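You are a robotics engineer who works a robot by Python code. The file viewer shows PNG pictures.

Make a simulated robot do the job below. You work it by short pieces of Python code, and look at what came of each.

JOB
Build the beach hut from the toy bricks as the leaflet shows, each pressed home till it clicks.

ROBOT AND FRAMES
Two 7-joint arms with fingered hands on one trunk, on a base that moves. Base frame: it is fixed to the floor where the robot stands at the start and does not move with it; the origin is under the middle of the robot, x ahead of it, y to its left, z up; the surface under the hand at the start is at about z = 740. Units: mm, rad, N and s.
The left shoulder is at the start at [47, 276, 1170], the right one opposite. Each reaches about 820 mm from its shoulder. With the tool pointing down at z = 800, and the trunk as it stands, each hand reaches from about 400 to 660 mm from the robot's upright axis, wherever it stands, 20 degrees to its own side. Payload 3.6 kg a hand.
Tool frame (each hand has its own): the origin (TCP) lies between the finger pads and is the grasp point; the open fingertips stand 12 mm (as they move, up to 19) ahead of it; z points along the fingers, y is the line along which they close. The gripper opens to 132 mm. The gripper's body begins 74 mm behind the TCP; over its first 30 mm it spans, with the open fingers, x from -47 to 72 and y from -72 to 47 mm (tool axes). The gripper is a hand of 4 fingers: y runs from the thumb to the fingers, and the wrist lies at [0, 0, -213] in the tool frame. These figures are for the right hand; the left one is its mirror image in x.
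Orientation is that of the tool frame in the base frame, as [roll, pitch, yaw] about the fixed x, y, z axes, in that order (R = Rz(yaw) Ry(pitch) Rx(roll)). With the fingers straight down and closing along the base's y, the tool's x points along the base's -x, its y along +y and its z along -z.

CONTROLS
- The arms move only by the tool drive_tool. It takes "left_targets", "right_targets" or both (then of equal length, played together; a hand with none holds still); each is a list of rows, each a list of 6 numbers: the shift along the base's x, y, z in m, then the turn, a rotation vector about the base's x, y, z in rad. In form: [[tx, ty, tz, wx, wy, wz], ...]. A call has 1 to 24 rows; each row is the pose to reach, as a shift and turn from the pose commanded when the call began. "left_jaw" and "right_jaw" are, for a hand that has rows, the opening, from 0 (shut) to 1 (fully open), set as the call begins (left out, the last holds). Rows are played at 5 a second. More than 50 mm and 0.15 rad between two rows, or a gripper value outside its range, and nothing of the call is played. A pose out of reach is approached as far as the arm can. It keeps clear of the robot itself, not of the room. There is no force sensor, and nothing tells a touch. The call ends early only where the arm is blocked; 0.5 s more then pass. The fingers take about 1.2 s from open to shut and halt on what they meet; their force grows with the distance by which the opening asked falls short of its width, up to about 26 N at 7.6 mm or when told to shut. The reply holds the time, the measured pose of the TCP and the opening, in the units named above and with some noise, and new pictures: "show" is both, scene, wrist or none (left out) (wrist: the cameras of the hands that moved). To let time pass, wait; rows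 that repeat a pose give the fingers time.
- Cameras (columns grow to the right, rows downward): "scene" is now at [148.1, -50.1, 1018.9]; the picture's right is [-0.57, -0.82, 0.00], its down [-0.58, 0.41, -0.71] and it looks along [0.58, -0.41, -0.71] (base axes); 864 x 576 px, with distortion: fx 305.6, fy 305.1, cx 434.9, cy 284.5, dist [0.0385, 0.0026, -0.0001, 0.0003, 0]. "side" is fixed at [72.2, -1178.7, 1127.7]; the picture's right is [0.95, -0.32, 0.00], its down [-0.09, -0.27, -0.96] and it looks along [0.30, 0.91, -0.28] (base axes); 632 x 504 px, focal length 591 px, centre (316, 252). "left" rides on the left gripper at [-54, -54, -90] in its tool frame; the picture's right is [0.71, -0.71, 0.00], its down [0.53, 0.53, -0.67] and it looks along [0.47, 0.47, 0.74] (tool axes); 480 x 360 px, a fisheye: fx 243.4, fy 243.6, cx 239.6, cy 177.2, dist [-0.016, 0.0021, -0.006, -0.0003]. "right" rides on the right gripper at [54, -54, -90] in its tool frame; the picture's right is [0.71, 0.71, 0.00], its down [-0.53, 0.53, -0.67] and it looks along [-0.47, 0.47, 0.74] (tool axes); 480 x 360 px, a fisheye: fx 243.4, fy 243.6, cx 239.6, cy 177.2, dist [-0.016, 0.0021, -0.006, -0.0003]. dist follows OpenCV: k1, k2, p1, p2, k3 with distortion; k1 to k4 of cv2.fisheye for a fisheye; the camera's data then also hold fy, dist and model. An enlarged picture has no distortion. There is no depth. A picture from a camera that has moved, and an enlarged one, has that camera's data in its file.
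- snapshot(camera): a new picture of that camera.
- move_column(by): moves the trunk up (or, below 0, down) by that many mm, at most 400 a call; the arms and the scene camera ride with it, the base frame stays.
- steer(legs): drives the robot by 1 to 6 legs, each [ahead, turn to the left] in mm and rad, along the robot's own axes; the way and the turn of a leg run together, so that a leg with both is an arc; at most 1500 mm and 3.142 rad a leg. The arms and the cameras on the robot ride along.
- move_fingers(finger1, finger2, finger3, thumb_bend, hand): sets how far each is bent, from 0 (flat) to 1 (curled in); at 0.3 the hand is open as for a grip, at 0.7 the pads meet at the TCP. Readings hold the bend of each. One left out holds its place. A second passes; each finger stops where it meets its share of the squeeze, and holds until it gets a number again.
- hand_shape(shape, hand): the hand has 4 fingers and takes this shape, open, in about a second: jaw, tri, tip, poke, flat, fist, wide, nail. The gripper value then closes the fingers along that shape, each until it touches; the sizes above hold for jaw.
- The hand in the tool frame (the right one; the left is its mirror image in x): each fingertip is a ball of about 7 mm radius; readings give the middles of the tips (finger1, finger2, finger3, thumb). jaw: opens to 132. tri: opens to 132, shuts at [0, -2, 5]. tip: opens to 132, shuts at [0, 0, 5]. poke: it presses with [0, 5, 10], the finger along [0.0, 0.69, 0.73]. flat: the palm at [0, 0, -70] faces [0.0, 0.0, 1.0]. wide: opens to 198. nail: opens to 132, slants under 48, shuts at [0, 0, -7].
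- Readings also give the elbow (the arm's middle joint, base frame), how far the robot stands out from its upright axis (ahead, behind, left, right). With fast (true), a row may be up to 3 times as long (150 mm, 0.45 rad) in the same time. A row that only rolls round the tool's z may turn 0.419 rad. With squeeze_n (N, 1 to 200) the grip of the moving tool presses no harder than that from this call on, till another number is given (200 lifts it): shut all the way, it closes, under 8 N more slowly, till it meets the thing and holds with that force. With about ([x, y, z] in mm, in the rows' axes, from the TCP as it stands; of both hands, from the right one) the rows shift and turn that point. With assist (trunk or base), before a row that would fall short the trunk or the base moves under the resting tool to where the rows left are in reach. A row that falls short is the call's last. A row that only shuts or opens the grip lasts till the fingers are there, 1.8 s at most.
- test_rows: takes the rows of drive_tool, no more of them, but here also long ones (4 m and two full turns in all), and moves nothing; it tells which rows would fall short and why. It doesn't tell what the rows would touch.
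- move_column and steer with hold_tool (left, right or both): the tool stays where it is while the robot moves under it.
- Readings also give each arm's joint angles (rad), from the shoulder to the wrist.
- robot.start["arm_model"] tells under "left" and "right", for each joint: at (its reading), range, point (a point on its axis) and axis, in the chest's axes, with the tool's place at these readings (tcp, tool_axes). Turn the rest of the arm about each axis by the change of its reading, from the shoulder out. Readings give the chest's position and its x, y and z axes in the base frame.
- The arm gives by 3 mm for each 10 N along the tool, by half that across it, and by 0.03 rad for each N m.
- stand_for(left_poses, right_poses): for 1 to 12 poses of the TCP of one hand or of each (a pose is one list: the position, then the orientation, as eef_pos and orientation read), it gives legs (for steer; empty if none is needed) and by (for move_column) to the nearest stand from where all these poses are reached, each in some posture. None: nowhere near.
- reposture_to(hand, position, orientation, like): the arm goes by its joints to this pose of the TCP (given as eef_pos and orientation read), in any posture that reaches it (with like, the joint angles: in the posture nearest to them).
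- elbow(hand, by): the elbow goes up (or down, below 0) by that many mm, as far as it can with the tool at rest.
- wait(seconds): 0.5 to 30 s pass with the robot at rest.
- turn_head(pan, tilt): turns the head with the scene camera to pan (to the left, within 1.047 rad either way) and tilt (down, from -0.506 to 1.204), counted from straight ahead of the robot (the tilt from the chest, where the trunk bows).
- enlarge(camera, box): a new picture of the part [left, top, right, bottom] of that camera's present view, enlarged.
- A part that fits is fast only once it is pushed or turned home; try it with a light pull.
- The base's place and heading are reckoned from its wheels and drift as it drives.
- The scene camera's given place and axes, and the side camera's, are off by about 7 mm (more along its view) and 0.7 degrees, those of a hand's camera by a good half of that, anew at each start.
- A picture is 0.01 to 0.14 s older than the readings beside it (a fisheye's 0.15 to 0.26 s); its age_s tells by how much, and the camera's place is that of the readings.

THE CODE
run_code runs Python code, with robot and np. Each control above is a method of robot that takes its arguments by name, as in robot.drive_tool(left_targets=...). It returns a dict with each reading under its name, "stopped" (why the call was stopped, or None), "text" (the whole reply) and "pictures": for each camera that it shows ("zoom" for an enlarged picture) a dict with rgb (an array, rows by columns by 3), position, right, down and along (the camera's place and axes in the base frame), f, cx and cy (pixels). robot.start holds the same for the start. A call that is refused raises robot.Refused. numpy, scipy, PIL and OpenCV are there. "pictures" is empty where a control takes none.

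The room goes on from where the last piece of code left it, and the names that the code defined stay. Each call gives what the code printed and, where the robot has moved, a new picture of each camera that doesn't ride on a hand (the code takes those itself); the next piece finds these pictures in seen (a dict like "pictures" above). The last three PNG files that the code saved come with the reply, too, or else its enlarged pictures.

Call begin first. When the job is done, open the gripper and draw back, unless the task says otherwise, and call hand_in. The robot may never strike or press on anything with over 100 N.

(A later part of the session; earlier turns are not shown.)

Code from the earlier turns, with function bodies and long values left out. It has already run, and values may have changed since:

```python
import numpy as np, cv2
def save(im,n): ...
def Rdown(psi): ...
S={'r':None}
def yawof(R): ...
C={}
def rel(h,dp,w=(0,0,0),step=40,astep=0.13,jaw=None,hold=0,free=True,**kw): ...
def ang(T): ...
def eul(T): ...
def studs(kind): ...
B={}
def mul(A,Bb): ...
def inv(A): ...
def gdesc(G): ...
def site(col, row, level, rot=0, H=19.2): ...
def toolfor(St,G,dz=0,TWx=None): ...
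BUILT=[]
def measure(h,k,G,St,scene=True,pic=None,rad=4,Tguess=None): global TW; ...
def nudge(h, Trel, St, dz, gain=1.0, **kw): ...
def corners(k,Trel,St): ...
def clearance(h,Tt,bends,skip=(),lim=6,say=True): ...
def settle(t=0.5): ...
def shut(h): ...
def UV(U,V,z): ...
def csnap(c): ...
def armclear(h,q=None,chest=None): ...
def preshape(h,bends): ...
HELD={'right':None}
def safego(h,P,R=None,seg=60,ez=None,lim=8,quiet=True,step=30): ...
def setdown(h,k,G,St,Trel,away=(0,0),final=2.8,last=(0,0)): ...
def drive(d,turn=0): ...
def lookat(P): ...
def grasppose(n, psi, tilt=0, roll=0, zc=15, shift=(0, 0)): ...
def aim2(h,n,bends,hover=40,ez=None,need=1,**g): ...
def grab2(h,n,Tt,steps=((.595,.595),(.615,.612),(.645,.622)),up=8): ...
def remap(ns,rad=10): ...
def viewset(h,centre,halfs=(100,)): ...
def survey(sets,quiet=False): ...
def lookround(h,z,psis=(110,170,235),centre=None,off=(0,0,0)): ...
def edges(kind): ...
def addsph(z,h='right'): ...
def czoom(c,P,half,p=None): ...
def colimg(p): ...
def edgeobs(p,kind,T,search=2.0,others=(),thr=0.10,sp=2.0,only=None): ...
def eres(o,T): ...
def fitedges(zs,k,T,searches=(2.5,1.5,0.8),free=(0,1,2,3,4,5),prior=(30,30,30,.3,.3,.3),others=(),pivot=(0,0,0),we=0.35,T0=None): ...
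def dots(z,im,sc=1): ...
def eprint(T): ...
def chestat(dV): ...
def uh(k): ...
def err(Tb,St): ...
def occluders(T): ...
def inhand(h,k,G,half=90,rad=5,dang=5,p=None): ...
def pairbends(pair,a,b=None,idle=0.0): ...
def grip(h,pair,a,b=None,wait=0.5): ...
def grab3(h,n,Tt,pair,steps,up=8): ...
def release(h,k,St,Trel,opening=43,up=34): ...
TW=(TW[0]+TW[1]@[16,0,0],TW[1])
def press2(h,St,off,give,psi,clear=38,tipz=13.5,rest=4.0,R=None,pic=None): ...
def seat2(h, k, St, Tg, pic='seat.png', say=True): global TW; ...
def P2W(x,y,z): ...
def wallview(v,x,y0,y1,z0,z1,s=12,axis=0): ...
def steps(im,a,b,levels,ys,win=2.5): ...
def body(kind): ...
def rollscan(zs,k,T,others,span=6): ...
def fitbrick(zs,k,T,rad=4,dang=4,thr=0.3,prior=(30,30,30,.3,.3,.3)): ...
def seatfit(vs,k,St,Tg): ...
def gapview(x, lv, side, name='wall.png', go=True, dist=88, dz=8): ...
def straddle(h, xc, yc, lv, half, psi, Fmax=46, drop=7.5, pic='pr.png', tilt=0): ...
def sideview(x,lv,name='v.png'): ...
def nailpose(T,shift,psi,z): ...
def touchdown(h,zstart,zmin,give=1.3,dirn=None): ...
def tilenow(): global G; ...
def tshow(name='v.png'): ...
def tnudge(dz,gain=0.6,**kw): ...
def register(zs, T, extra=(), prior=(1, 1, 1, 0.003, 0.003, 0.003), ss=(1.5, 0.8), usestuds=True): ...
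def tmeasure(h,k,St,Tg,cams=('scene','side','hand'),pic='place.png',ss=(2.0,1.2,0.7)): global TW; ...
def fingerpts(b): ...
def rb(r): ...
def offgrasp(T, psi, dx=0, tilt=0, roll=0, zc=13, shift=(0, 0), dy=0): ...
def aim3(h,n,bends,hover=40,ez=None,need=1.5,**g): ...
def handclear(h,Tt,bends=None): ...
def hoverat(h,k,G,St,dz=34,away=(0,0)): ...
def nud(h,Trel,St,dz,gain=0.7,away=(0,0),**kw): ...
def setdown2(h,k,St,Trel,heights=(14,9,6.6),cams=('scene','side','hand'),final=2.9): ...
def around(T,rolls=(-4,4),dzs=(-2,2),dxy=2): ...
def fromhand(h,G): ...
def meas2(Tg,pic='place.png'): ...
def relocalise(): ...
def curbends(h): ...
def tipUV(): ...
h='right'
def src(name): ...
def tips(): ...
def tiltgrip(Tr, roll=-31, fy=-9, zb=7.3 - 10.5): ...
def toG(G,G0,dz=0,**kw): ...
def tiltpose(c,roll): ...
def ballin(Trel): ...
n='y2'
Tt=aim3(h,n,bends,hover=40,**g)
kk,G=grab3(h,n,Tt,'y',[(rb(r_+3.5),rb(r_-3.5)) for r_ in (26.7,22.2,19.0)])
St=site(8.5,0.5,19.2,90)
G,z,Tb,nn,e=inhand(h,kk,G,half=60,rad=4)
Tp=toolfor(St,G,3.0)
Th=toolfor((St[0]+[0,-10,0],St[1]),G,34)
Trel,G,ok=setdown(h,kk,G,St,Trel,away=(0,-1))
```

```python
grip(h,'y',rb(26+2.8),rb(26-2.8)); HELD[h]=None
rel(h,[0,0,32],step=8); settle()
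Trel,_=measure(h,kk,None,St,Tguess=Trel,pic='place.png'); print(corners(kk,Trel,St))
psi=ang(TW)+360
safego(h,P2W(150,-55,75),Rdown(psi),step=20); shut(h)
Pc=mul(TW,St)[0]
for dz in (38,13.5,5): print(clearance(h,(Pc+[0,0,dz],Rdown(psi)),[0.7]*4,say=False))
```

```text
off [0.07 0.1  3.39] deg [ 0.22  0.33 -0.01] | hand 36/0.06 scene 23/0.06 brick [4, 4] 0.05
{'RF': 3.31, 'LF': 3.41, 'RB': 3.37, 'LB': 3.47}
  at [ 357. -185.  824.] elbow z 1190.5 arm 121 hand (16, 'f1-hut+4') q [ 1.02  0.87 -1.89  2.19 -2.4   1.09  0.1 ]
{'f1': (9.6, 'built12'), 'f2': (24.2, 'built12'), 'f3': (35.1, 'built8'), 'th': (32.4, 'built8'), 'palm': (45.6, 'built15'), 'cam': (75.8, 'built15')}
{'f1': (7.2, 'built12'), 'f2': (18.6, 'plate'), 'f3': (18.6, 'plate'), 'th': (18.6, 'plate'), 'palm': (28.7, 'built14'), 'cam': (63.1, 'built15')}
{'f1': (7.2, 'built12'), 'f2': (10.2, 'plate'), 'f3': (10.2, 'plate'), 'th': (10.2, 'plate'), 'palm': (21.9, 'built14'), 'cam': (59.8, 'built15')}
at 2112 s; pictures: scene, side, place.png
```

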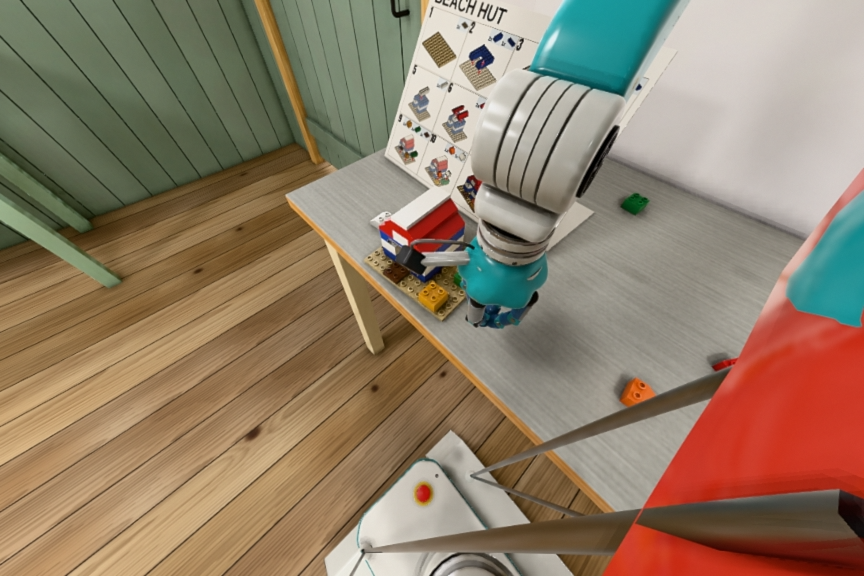

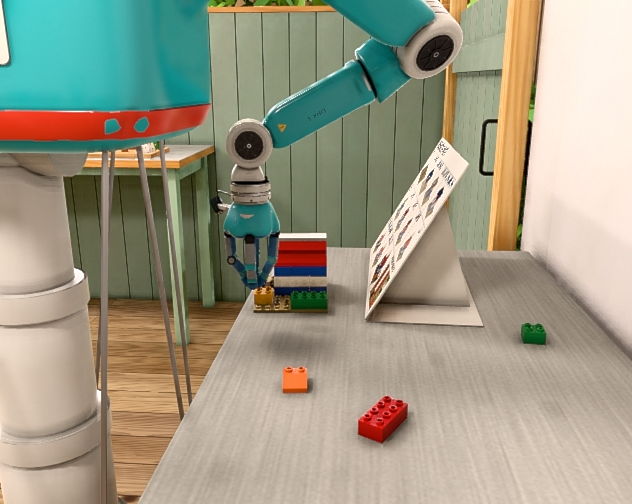

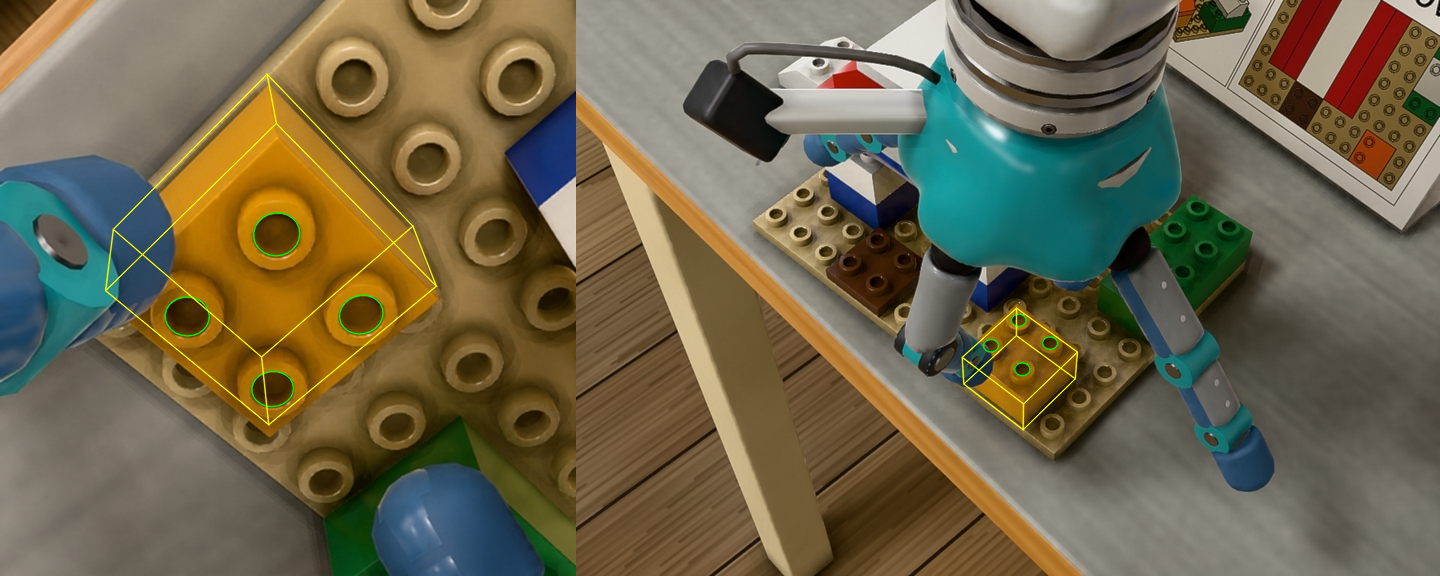

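```python
press2(h,St,(0,-0.5),14,psi,clear=42)
safego(h,C[h][0]+TW[1]@[35,-8,5],step=15); settle()
Trel,_=measure(h,kk,None,St,Tguess=(St[0]+[0,0,0.5],St[1]),pic='place.png'); print(corners(kk,Trel,St))
zs=czoom('side',mul(TW,St)[0]-[0,0,15],25); save(zs['rgb'],'v.png')
```

```text
press (0, -0.5) tcp over studs by give [(0, 16.2), (4, 13.8), (8, 13.6), (14, 12.3)] side [ 0. -0.]
  at [ 351. -127.  816.] elbow z 1197.2 arm 133 hand (19, 'f1-hut+4') q [ 1.07  0.83 -1.85  2.   -2.23  1.01 -0.06]
  off [-0.02  0.11  0.01] deg [ 0.3  -0.17 -0.  ] | hand 41/0.07 scene 16/0.04 brick [4, 1] 0.04
{'RF': -0.01, 'LF': -0.05, 'RB': 0.08, 'LB': 0.03}
at 2122 s; pictures: scene, side, place.png, v.png
```

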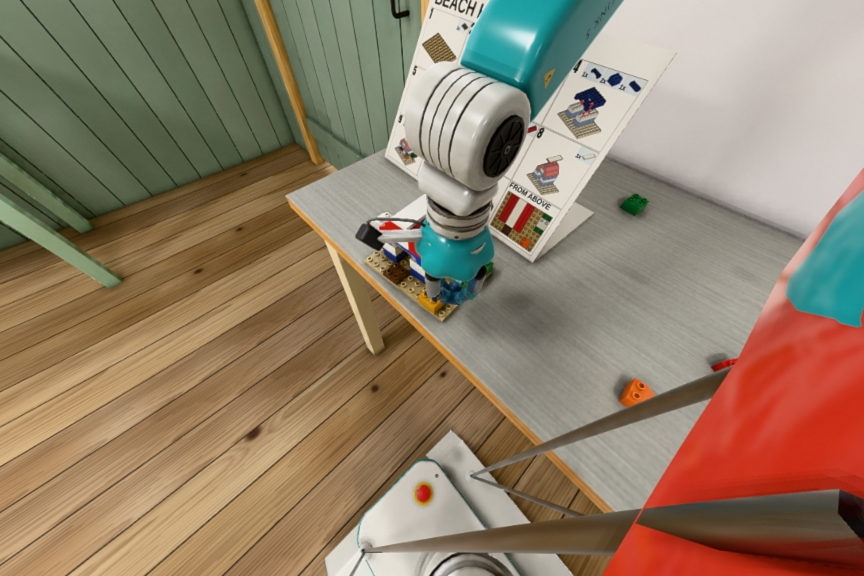

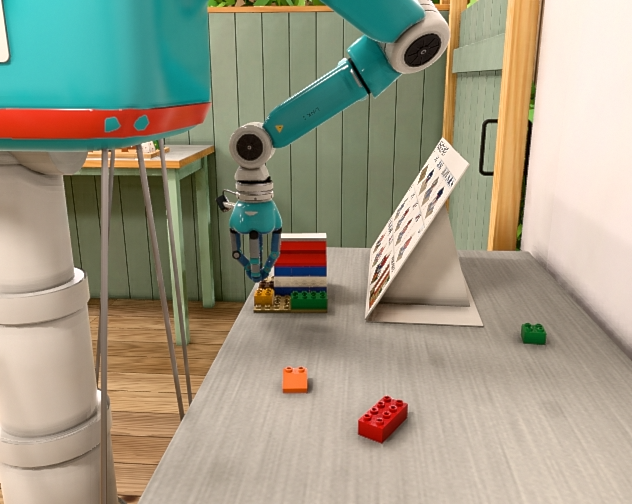

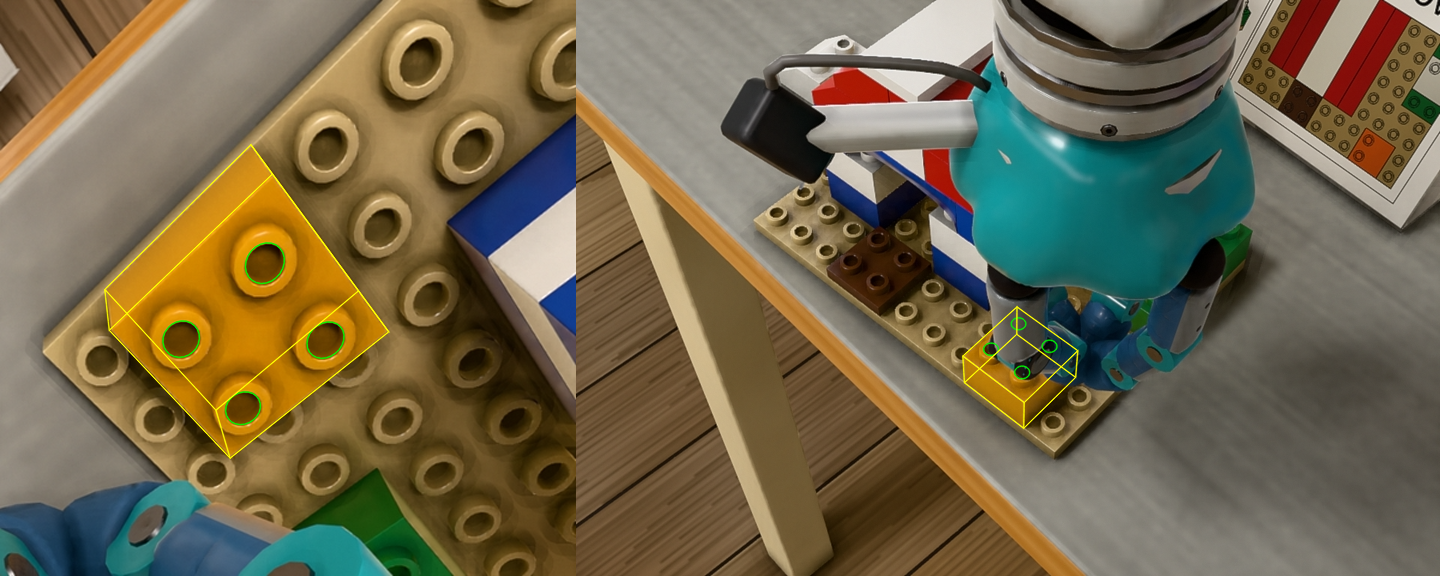

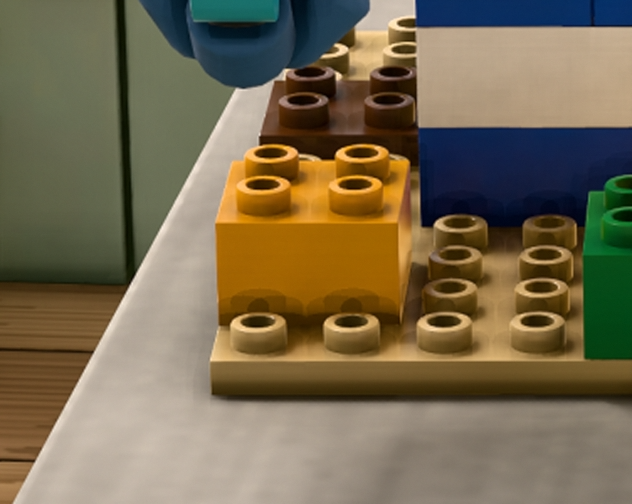

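```python
BUILT.append((kk,St))
safego(h,UV(370,-235,835),step=20); rel(h,[0,0,0],jaw=1.0)
drive(-135); lookat(P2W(60,40,20)); relocalise()
p=csnap('scene'); save(p['rgb'],'a.png')
```

```text
at [ 370. -235.  835.] elbow z 1182.7 arm 107 hand (51, 'f1-hut+4') q [ 0.94  0.93 -1.92  2.34 -2.55  1.18  0.18]
base UV [ 125. -549.] heading 88.0
[ 371. -234.  836.] elbow [ 593. -277. 1229.] 187
  drift at plate [-0.5 -0.9  0. ] -0.03 27 0.08 z 750.3
base UV [ 125. -548.] heading 88.0
at 2130 s; pictures: scene, side, a.png
```

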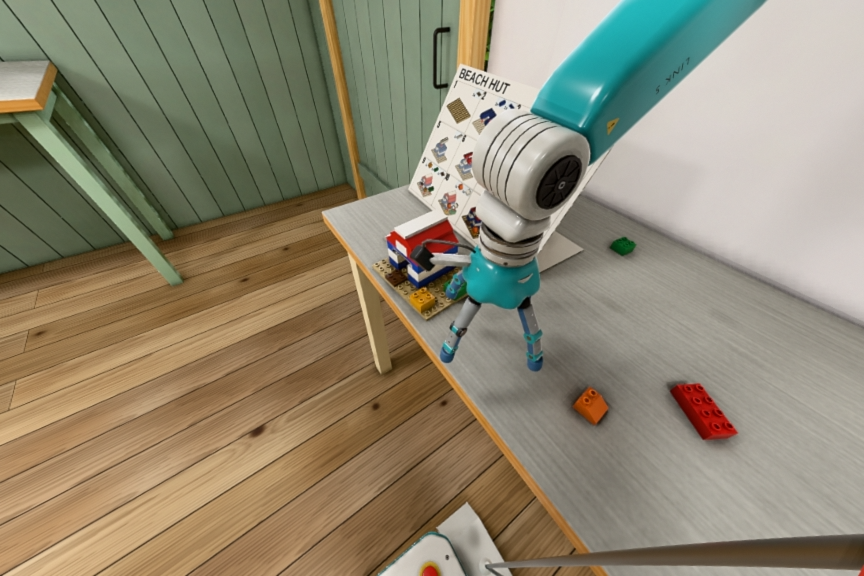

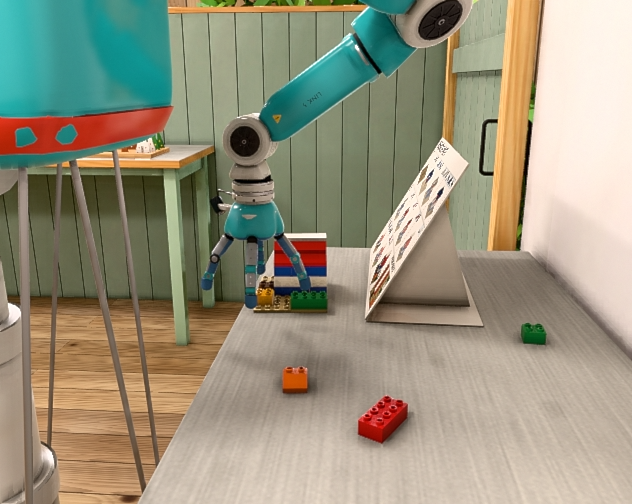

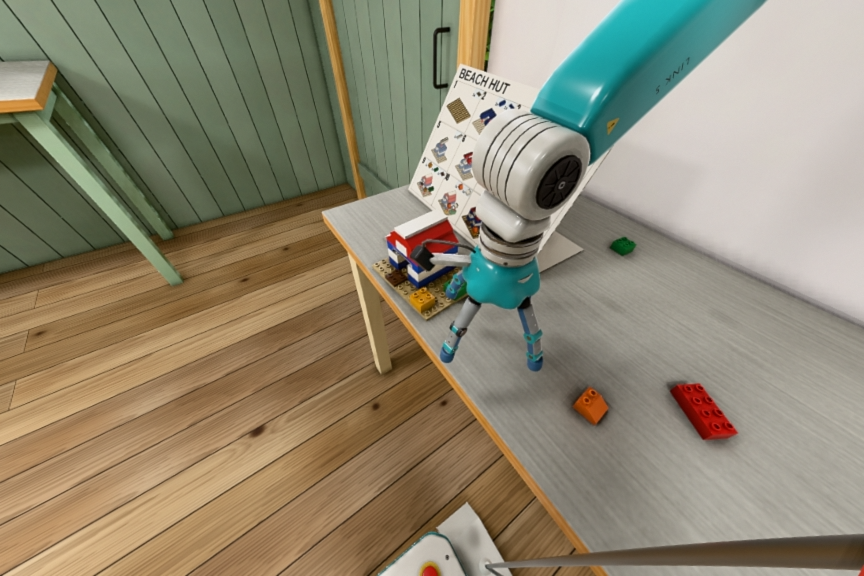

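```python
n='or'; remap([n]); kk,T=B[n]; print(kk, studs(kk))
St=site(8.5,0.5,38.4,90); print(St)
g=dict(psi=254,tilt=3,dy=2.5,zc=12,shift=(0,5))
Tt=offgrasp(T,**g); G0=mul(inv(Tt),T); Tp=toolfor(St,G0,3.0); print(yawof(Tp[1]),((Tp[0]-TW[0])@TW[1]).round(1))
bends=[0,rb(29+2.5),0,rb(29-2.5)]
print(clearance(h,Tt,bends,skip=[n],say=False)); print(clearance(h,Tp,bends,say=False))
preshape(h,bends)
safego(h,Tt[0]+[0,0,70],Tt[1],seg=35,step=20,ez=1170)
Tt=aim3(h,n,bends,hover=40,**g)
import os; print([f for f in os.listdir('.') if f.endswith('.png') and not f[0].isdigit()])
z=czoom('scene',UV(570,0,800),110); save(cv2.resize(z['rgb'],None,fx=2,fy=2,interpolation=cv2.INTER_CUBIC),'a.png')
```

```text
or 0.68 2 moved [1.8 0.4] 0.2 UV [ 446. -370.]
s2 [[-8.  8.  0.]
 [ 8.  8.  0.]]
(array([ 56. , -48. ,  38.4]), array([[ 0., -1.,  0.],
       [ 1.,  0.,  0.],
       [ 0.,  0.,  1.]]))
-105.18888705427206 [ 51.3 -50.5  34.9]
{'f1': (27.0, 'table'), 'f2': (2.6, 'table'), 'f3': (16.7, 'table'), 'th': (2.6, 'table'), 'palm': (89.5, 'table'), 'cam': (98.4, 'table')}
{'f1': (9.7, 'built14'), 'f2': (12.1, 'built18'), 'f3': (45.2, 'table'), 'th': (12.0, 'built18'), 'palm': (31.3, 'built15'), 'cam': (67.7, 'built15')}
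  at [ 443. -366.  826.] elbow z 1220.8 arm 158 hand (81, 'f1-hut+4') q [ 0.87  1.18 -1.97  2.31 -2.69  0.98  0.03]
  at [ 443. -366.  796.] elbow z 1200.6 arm 166 hand (162, 'f1-leaflet') q [ 0.84  1.13 -1.99  2.22 -2.72  0.94  0.05]
or score 0.66 2 [ 286.47 -511.33  762.4 ] [  0.    0.  -14.5] err 0.03
  clearance {'f2': (2.6, 'table'), 'th': (2.6, 'table')}
['hand.png', 'h3.png', 's0.png', 'wall.png', 'leaf.png', 'place.png', 'a.png', 'v0.png', 'h1.png', 'c.png', 't3.png', 'front.png', 'h2.png', 'v.png', 'pick.png', 'm1.png', 'e.png', 'pr.png', 'leg.png', 't2.png', 'left.png', 't1.png', 'seat.png', 'b.png', 'right.png']
at 2140 s; pictures: scene, side, pick.png, a.png
```

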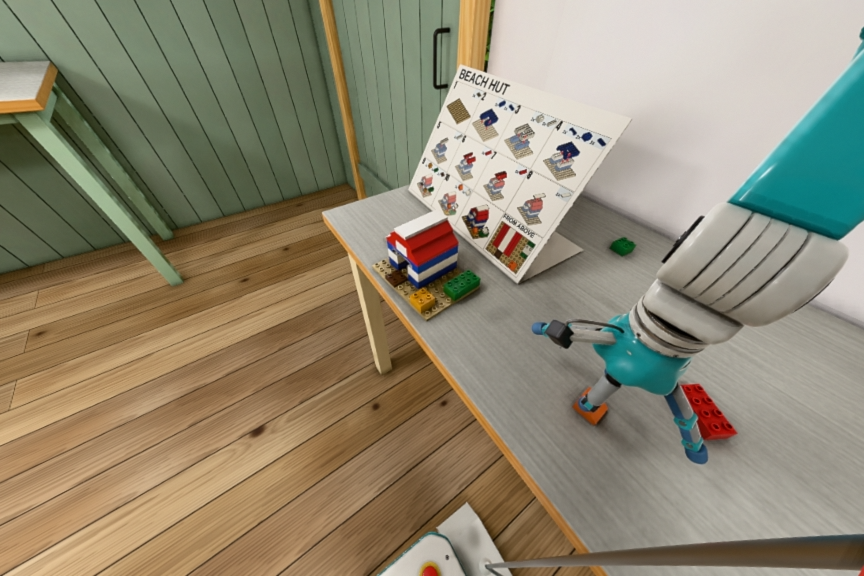

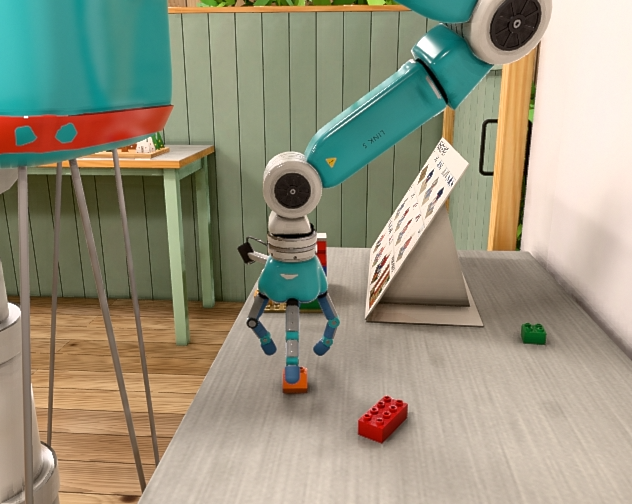

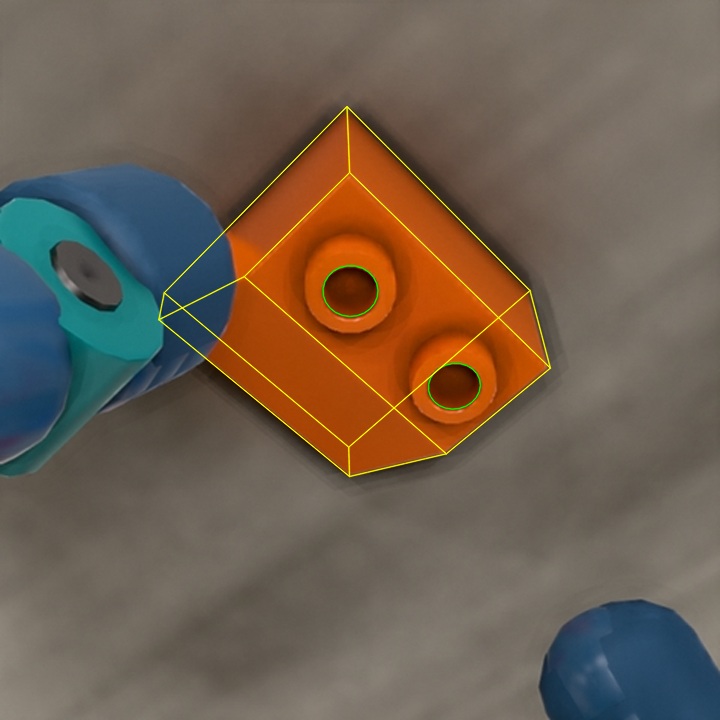

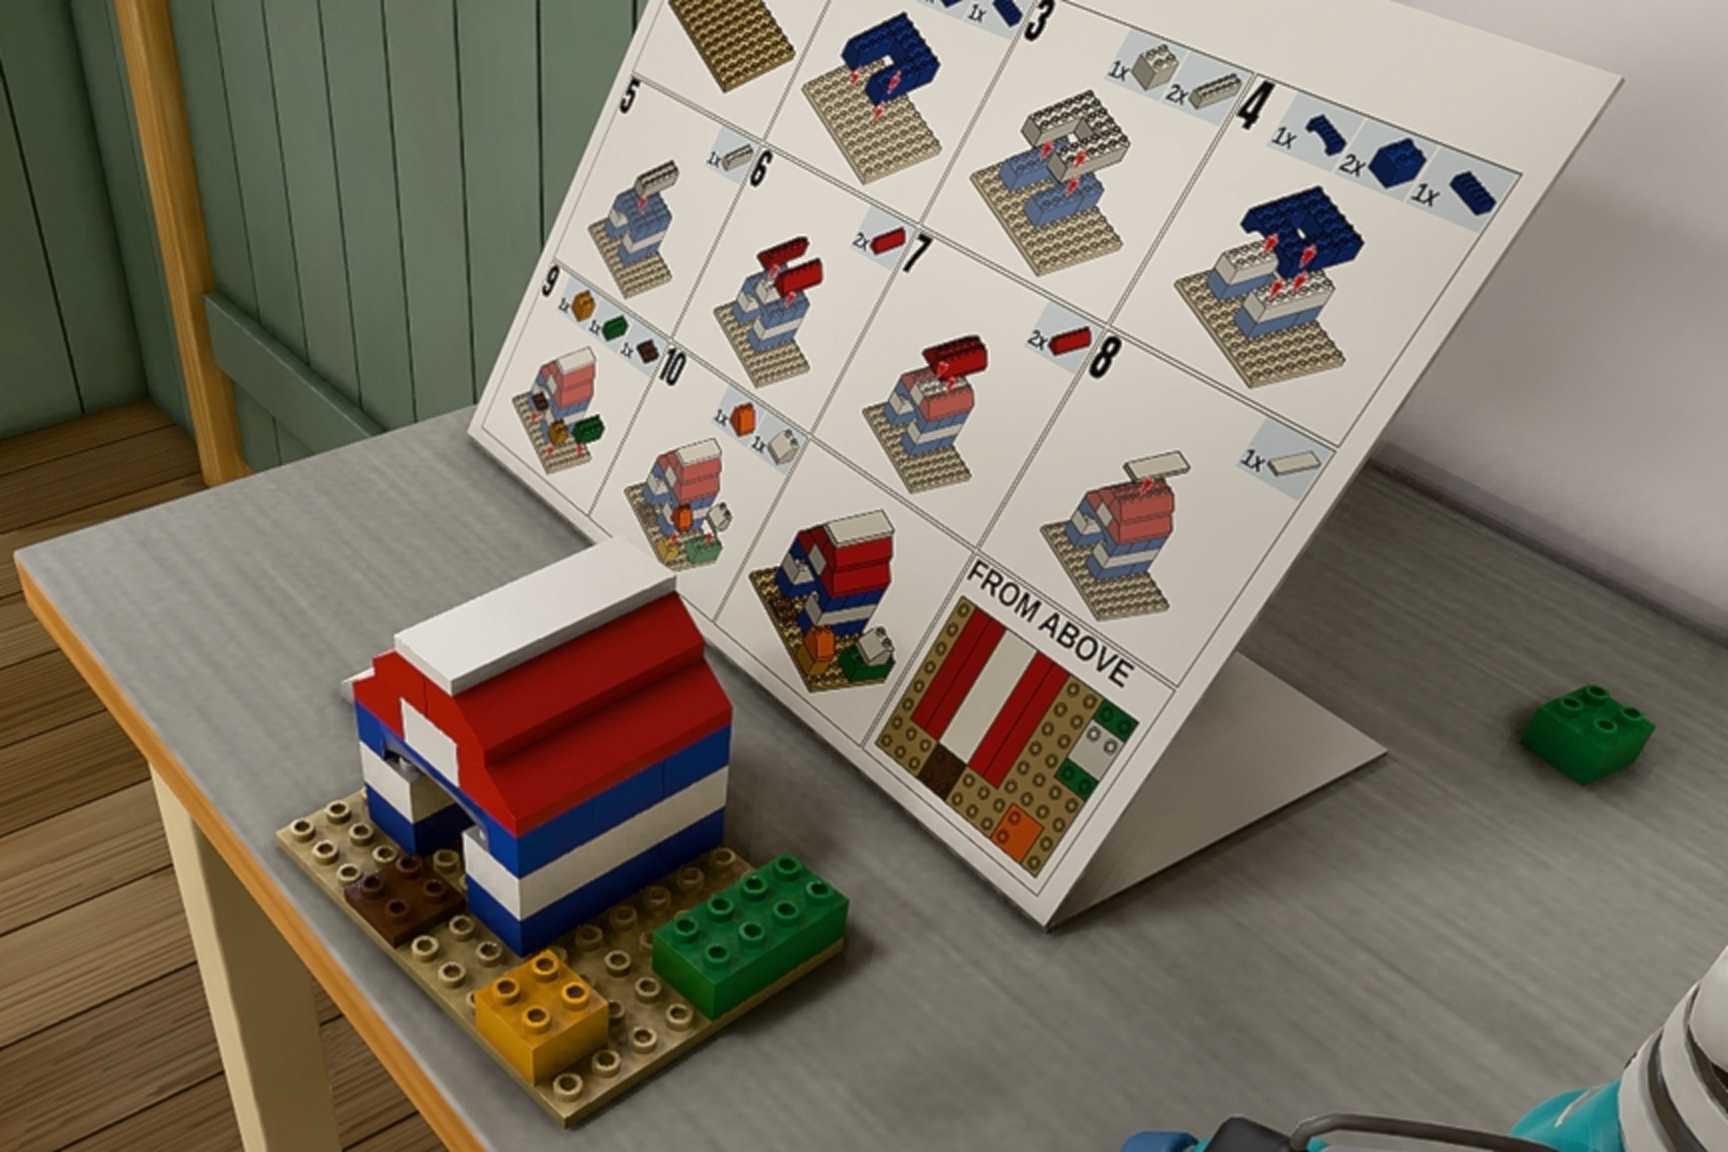

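```python
kk,G=grab3(h,n,Tt,'y',[(rb(r_+2.5),rb(r_-2.5)) for r_ in (26.7,22.2,19.3)])
settle(1.0); G,z,Tb,nn,e=inhand(h,kk,G,half=60,rad=4); print(gdesc(G),nn,eul(Tb))
Tp=toolfor(St,G,3.0); print(clearance(h,Tp,curbends(h),say=False))
```

```text
before (array([-4.65,  2.54, -6.86]), 'tilt', array([ 0.23, -2.89]), 'yaw 90.17') [2, 94] 0.06
fingers 85.9 [0.0, 0.6, 0.05, 0.64] [[97.8, 0.2, -10.8], [0.1, 23.9, 5.5], [-97.1, 0.5, -11.5], [0.2, -17.2, 5.7]]
  in hand (array([-4.56,  3.44, -7.73]), 'tilt', array([-1.93, -2.45]), 'yaw 90.23') [2, 85] 0.04 level [  0.7   -1.78 -14.61]
(array([-4.53,  3.43, -7.78]), 'tilt', array([-1.89, -2.47]), 'yaw 90.25') [2, 85] [  0.68  -1.74 -14.63]
{'f1': (9.7, 'built14'), 'f2': (4.1, 'built18'), 'f3': (44.2, 'table'), 'th': (6.3, 'built18'), 'palm': (29.3, 'built15'), 'cam': (66.2, 'built15')}
at 2150 s; pictures: scene, side, pick.png
```

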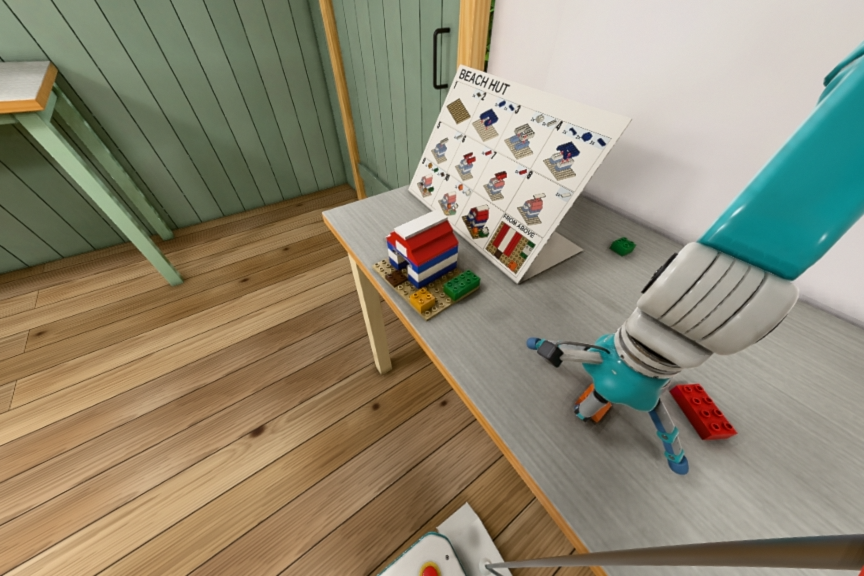

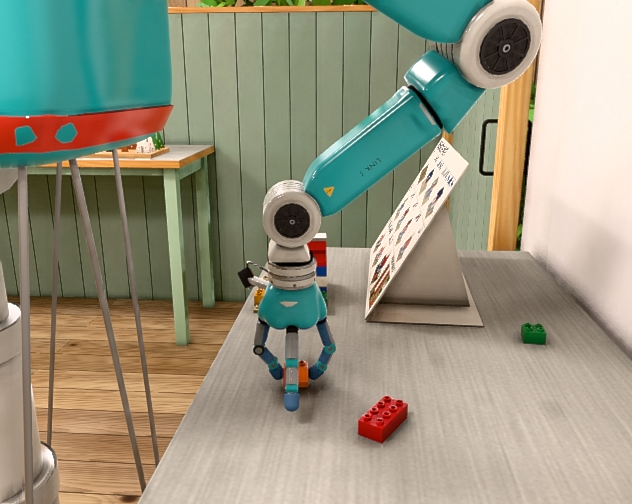

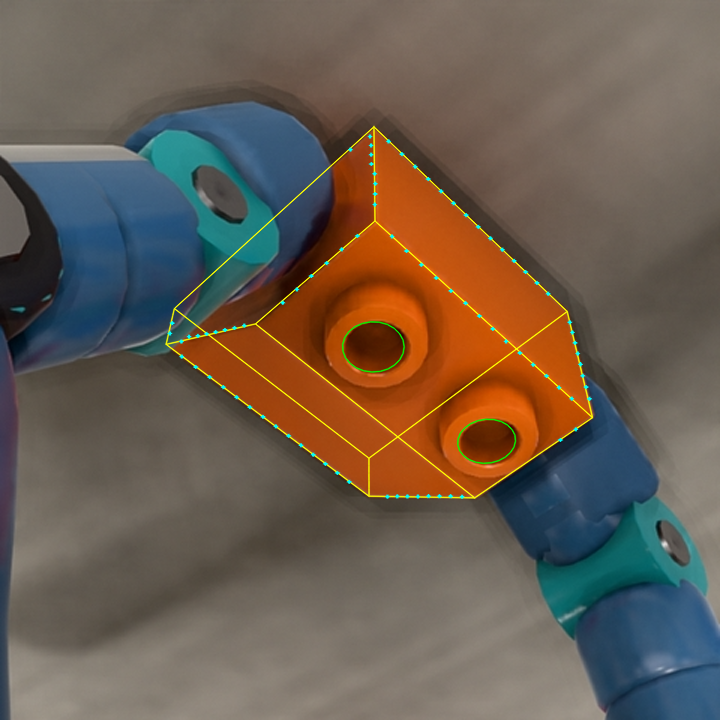

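```python
safego(h,C[h][0]+[0,0,60],step=15)
Th=toolfor((St[0]+[0,-8,0],St[1]),G,26)
safego(h,Th[0]+TW[1]@[85,0,10],Th[1],seg=35,step=20,ez=1150)
safego(h,Th[0],Th[1],seg=35,step=12); settle()
Trel,G=measure(h,kk,G,St,pic='place.png',rad=6); print(gdesc(G))
nudge(h,Trel,(St[0]+[0,-0.5,0],St[1]),10); Trel,G=measure(h,kk,G,St,pic='place.png'); print(gdesc(G))
zs=czoom('side',mul(TW,St)[0]-[0,0,15],28); save(zs['rgb'],'v.png')
```

```text
at [ 443. -367.  823.] elbow z 1217.8 arm 159 hand (154, 'f1-leaflet') q [ 0.88  1.18 -1.99  2.32 -2.7   0.99  0.05]
  at [ 351. -172.  817.] elbow z 1214.1 arm 171 hand (30, 'f1-hut+4') q [ 1.16  0.79 -1.84  1.74 -2.    0.87 -0.32]
  at [343. -87. 806.] elbow z 1198.9 arm 181 hand (23, 'f1-hut+4') q [ 1.16  0.64 -1.76  1.35 -1.75  0.86 -0.66]
  off [ 1.71 -8.65 26.09] deg [-0.26 -0.13 -0.46] | hand 26/0.05 scene 16/0.08 brick [2, 2, 81, 69] 0.13
(array([-4.13,  3.24, -8.22]), 'tilt', array([-1.99, -2.54]), 'yaw 90.33')
  off [-1.08 -0.89 10.42] deg [ 0.02  0.14 -0.15] | hand 19/0.05 scene 19/0.08 brick [2, 2, 81, 64] 0.10
(array([-4.16,  3.27, -8.13]), 'tilt', array([-1.97, -2.63]), 'yaw 90.51')
at 2162 s; pictures: scene, side, place.png, v.png
```

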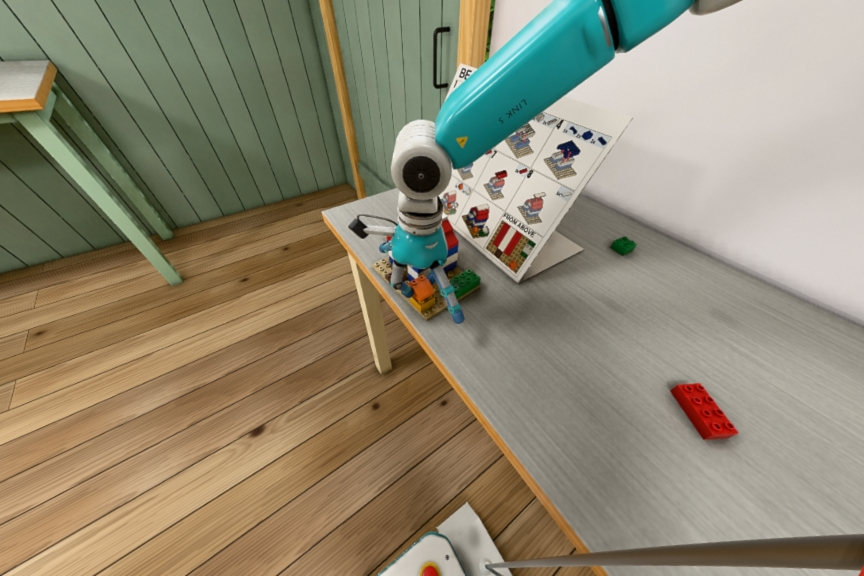

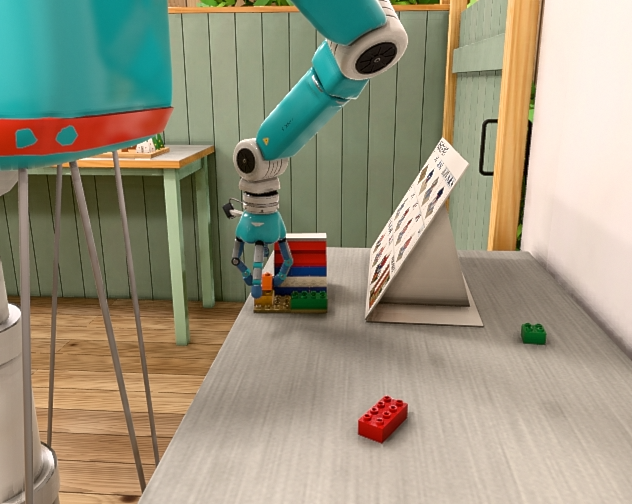

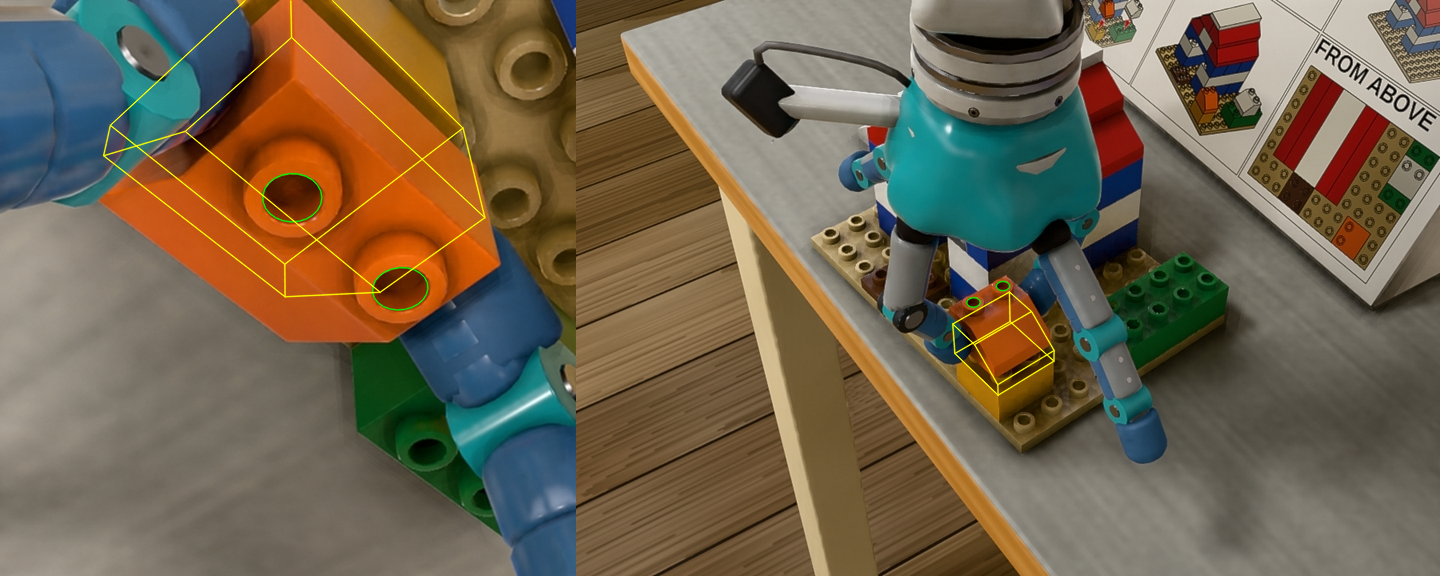

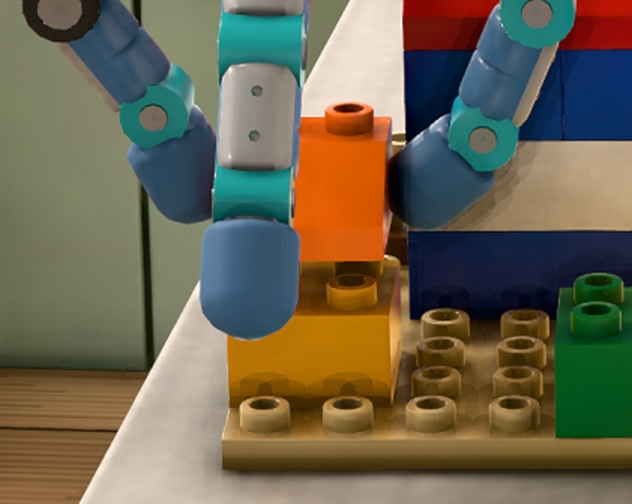

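```python
Trel,G,ok=setdown(h,kk,G,St,Trel); print(ok,gdesc(G))
zs=czoom('side',mul(TW,St)[0]-[0,0,15],28); save(zs['rgb'],'v.png')
```

```text
off [-0.29 -0.63  9.58] deg [-0.04  0.09  0.3 ] | hand 22/0.05 scene 19/0.07 brick [2, 2, 81, 68] 0.11
  off [ 0.17 -0.68  7.1 ] deg [ 0.24 -0.32  0.12] | hand 22/0.06 scene 19/0.06 brick [2, 2, 81, 64] 0.11
  off [-0.02  0.    3.33] deg [-0.01 -0.8  -0.21] | hand 19/0.06 scene 18/0.06 brick [2, 2, 81, 65] 0.10
True (array([-3.84,  3.24, -8.92]), 'tilt', array([-2.04, -3.5 ]), 'yaw 90.61')
at 2165 s; pictures: scene, side, place.png, v.png
```

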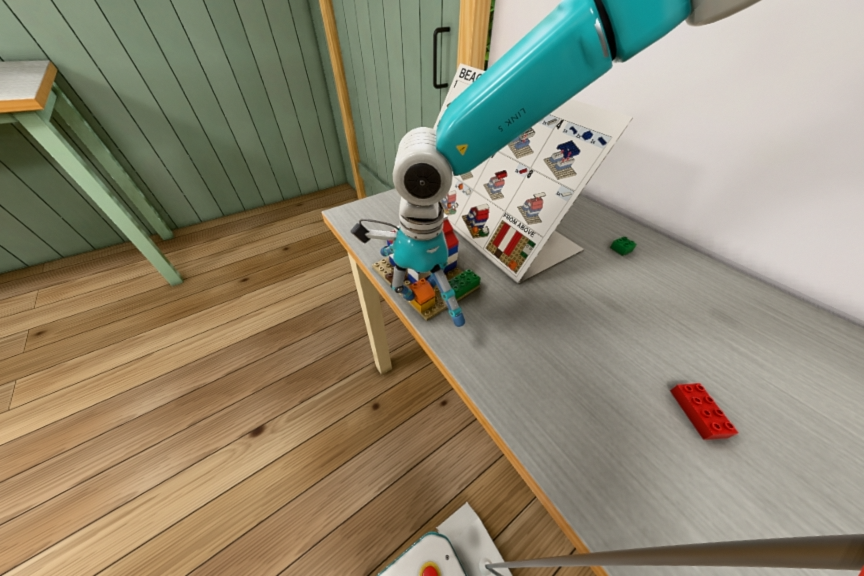

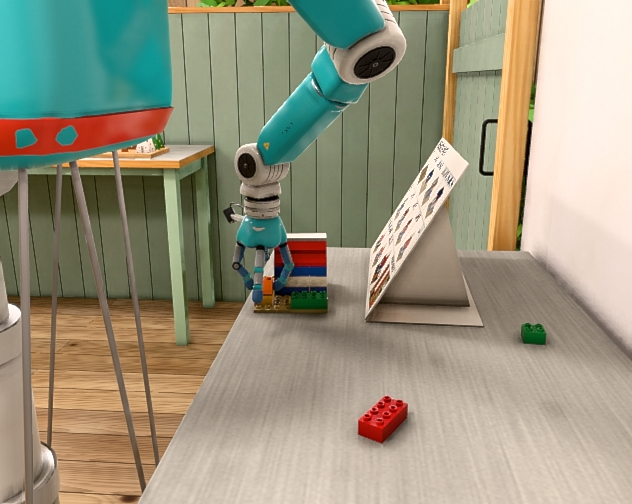

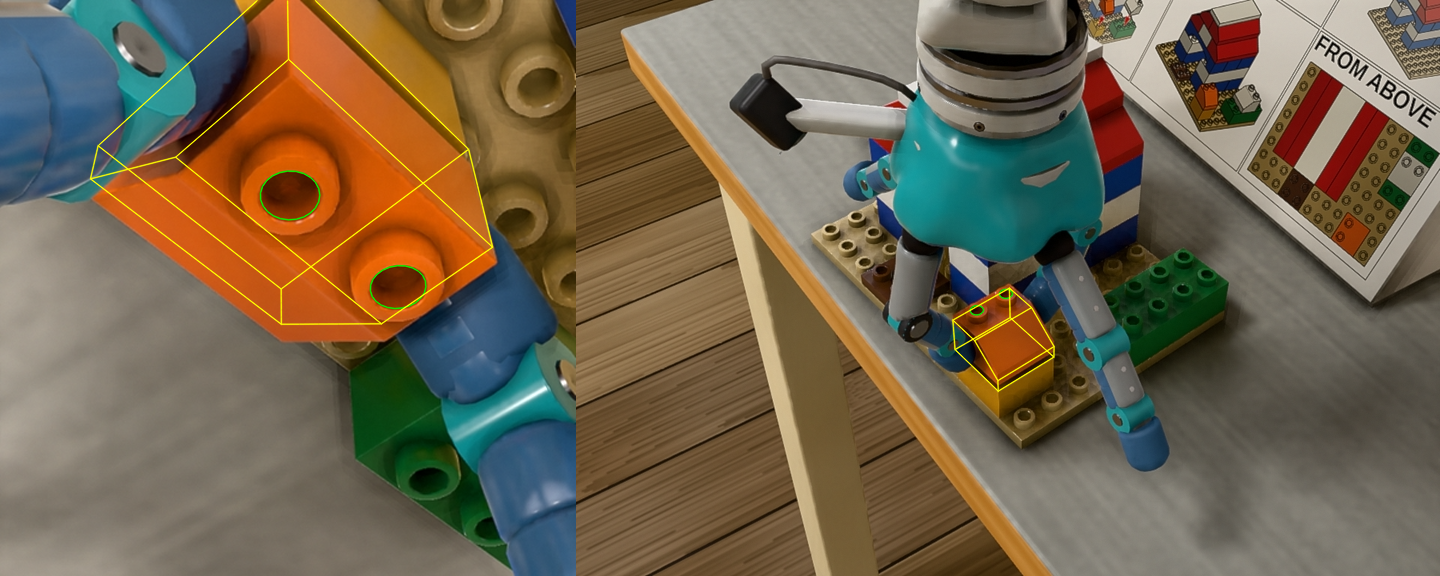

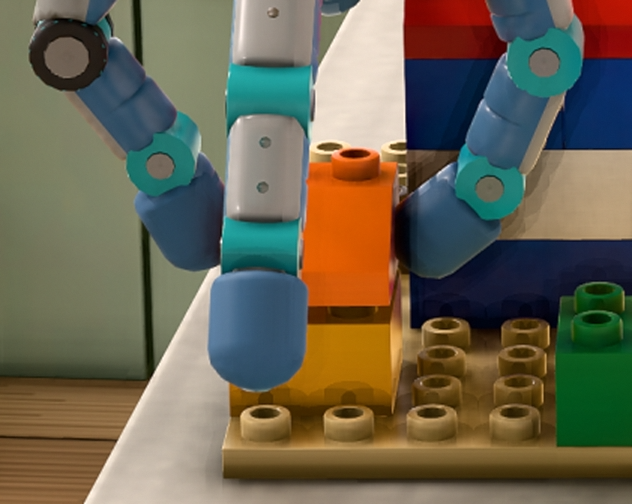

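```python
grip(h,'y',rb(26.5+3.2),rb(26.5-3.2)); HELD[h]=None
rel(h,[0,0,32],step=8); settle()
Trel,_=measure(h,kk,None,St,Tguess=Trel,pic='place.png'); print(corners(kk,Trel,St))
safego(h,P2W(150,-55,90),Rdown(ang(TW)+360),step=20); shut(h)
Pc=mul(TW,St)[0]
for ps in (ang(TW)+405,ang(TW)+315):
    for dz in (13.5,8): print(round(ps),clearance(h,(Pc+[0,0,dz],Rdown(ps)),[0.7]*4,say=False))
```

```text
off [0.09 0.05 3.45] deg [-0.06 -1.19  0.04] | hand 25/0.05 scene 15/0.07 brick [2, 2, 76, 73] 0.09
{'RF': 3.62, 'LF': 3.29, 'RB': 3.61, 'LB': 3.27}
  at [ 358. -185.  839.] elbow z 1234.1 arm 191 hand (15, 'f1-hut+4') q [ 1.21  0.82 -1.84  1.82 -1.97  0.94 -0.3 ]
300 {'f1': (18.4, 'built18'), 'f2': (6.3, 'built12'), 'f3': (18.4, 'built18'), 'th': (18.4, 'built18'), 'palm': (40.5, 'built15'), 'cam': (101.8, 'built14')}
300 {'f1': (12.9, 'built18'), 'f2': (5.9, 'built12'), 'f3': (12.9, 'built18'), 'th': (12.9, 'built18'), 'palm': (36.4, 'built15'), 'cam': (98.9, 'built14')}
210 {'f1': (6.3, 'built12'), 'f2': (18.4, 'built18'), 'f3': (18.4, 'built18'), 'th': (18.4, 'built18'), 'palm': (40.5, 'built15'), 'cam': (33.7, 'built15')}
210 {'f1': (5.9, 'built12'), 'f2': (12.9, 'built18'), 'f3': (12.9, 'built18'), 'th': (12.9, 'built18'), 'palm': (36.4, 'built15'), 'cam': (28.4, 'built15')}
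at 2177 s; pictures: scene, side, place.png
```

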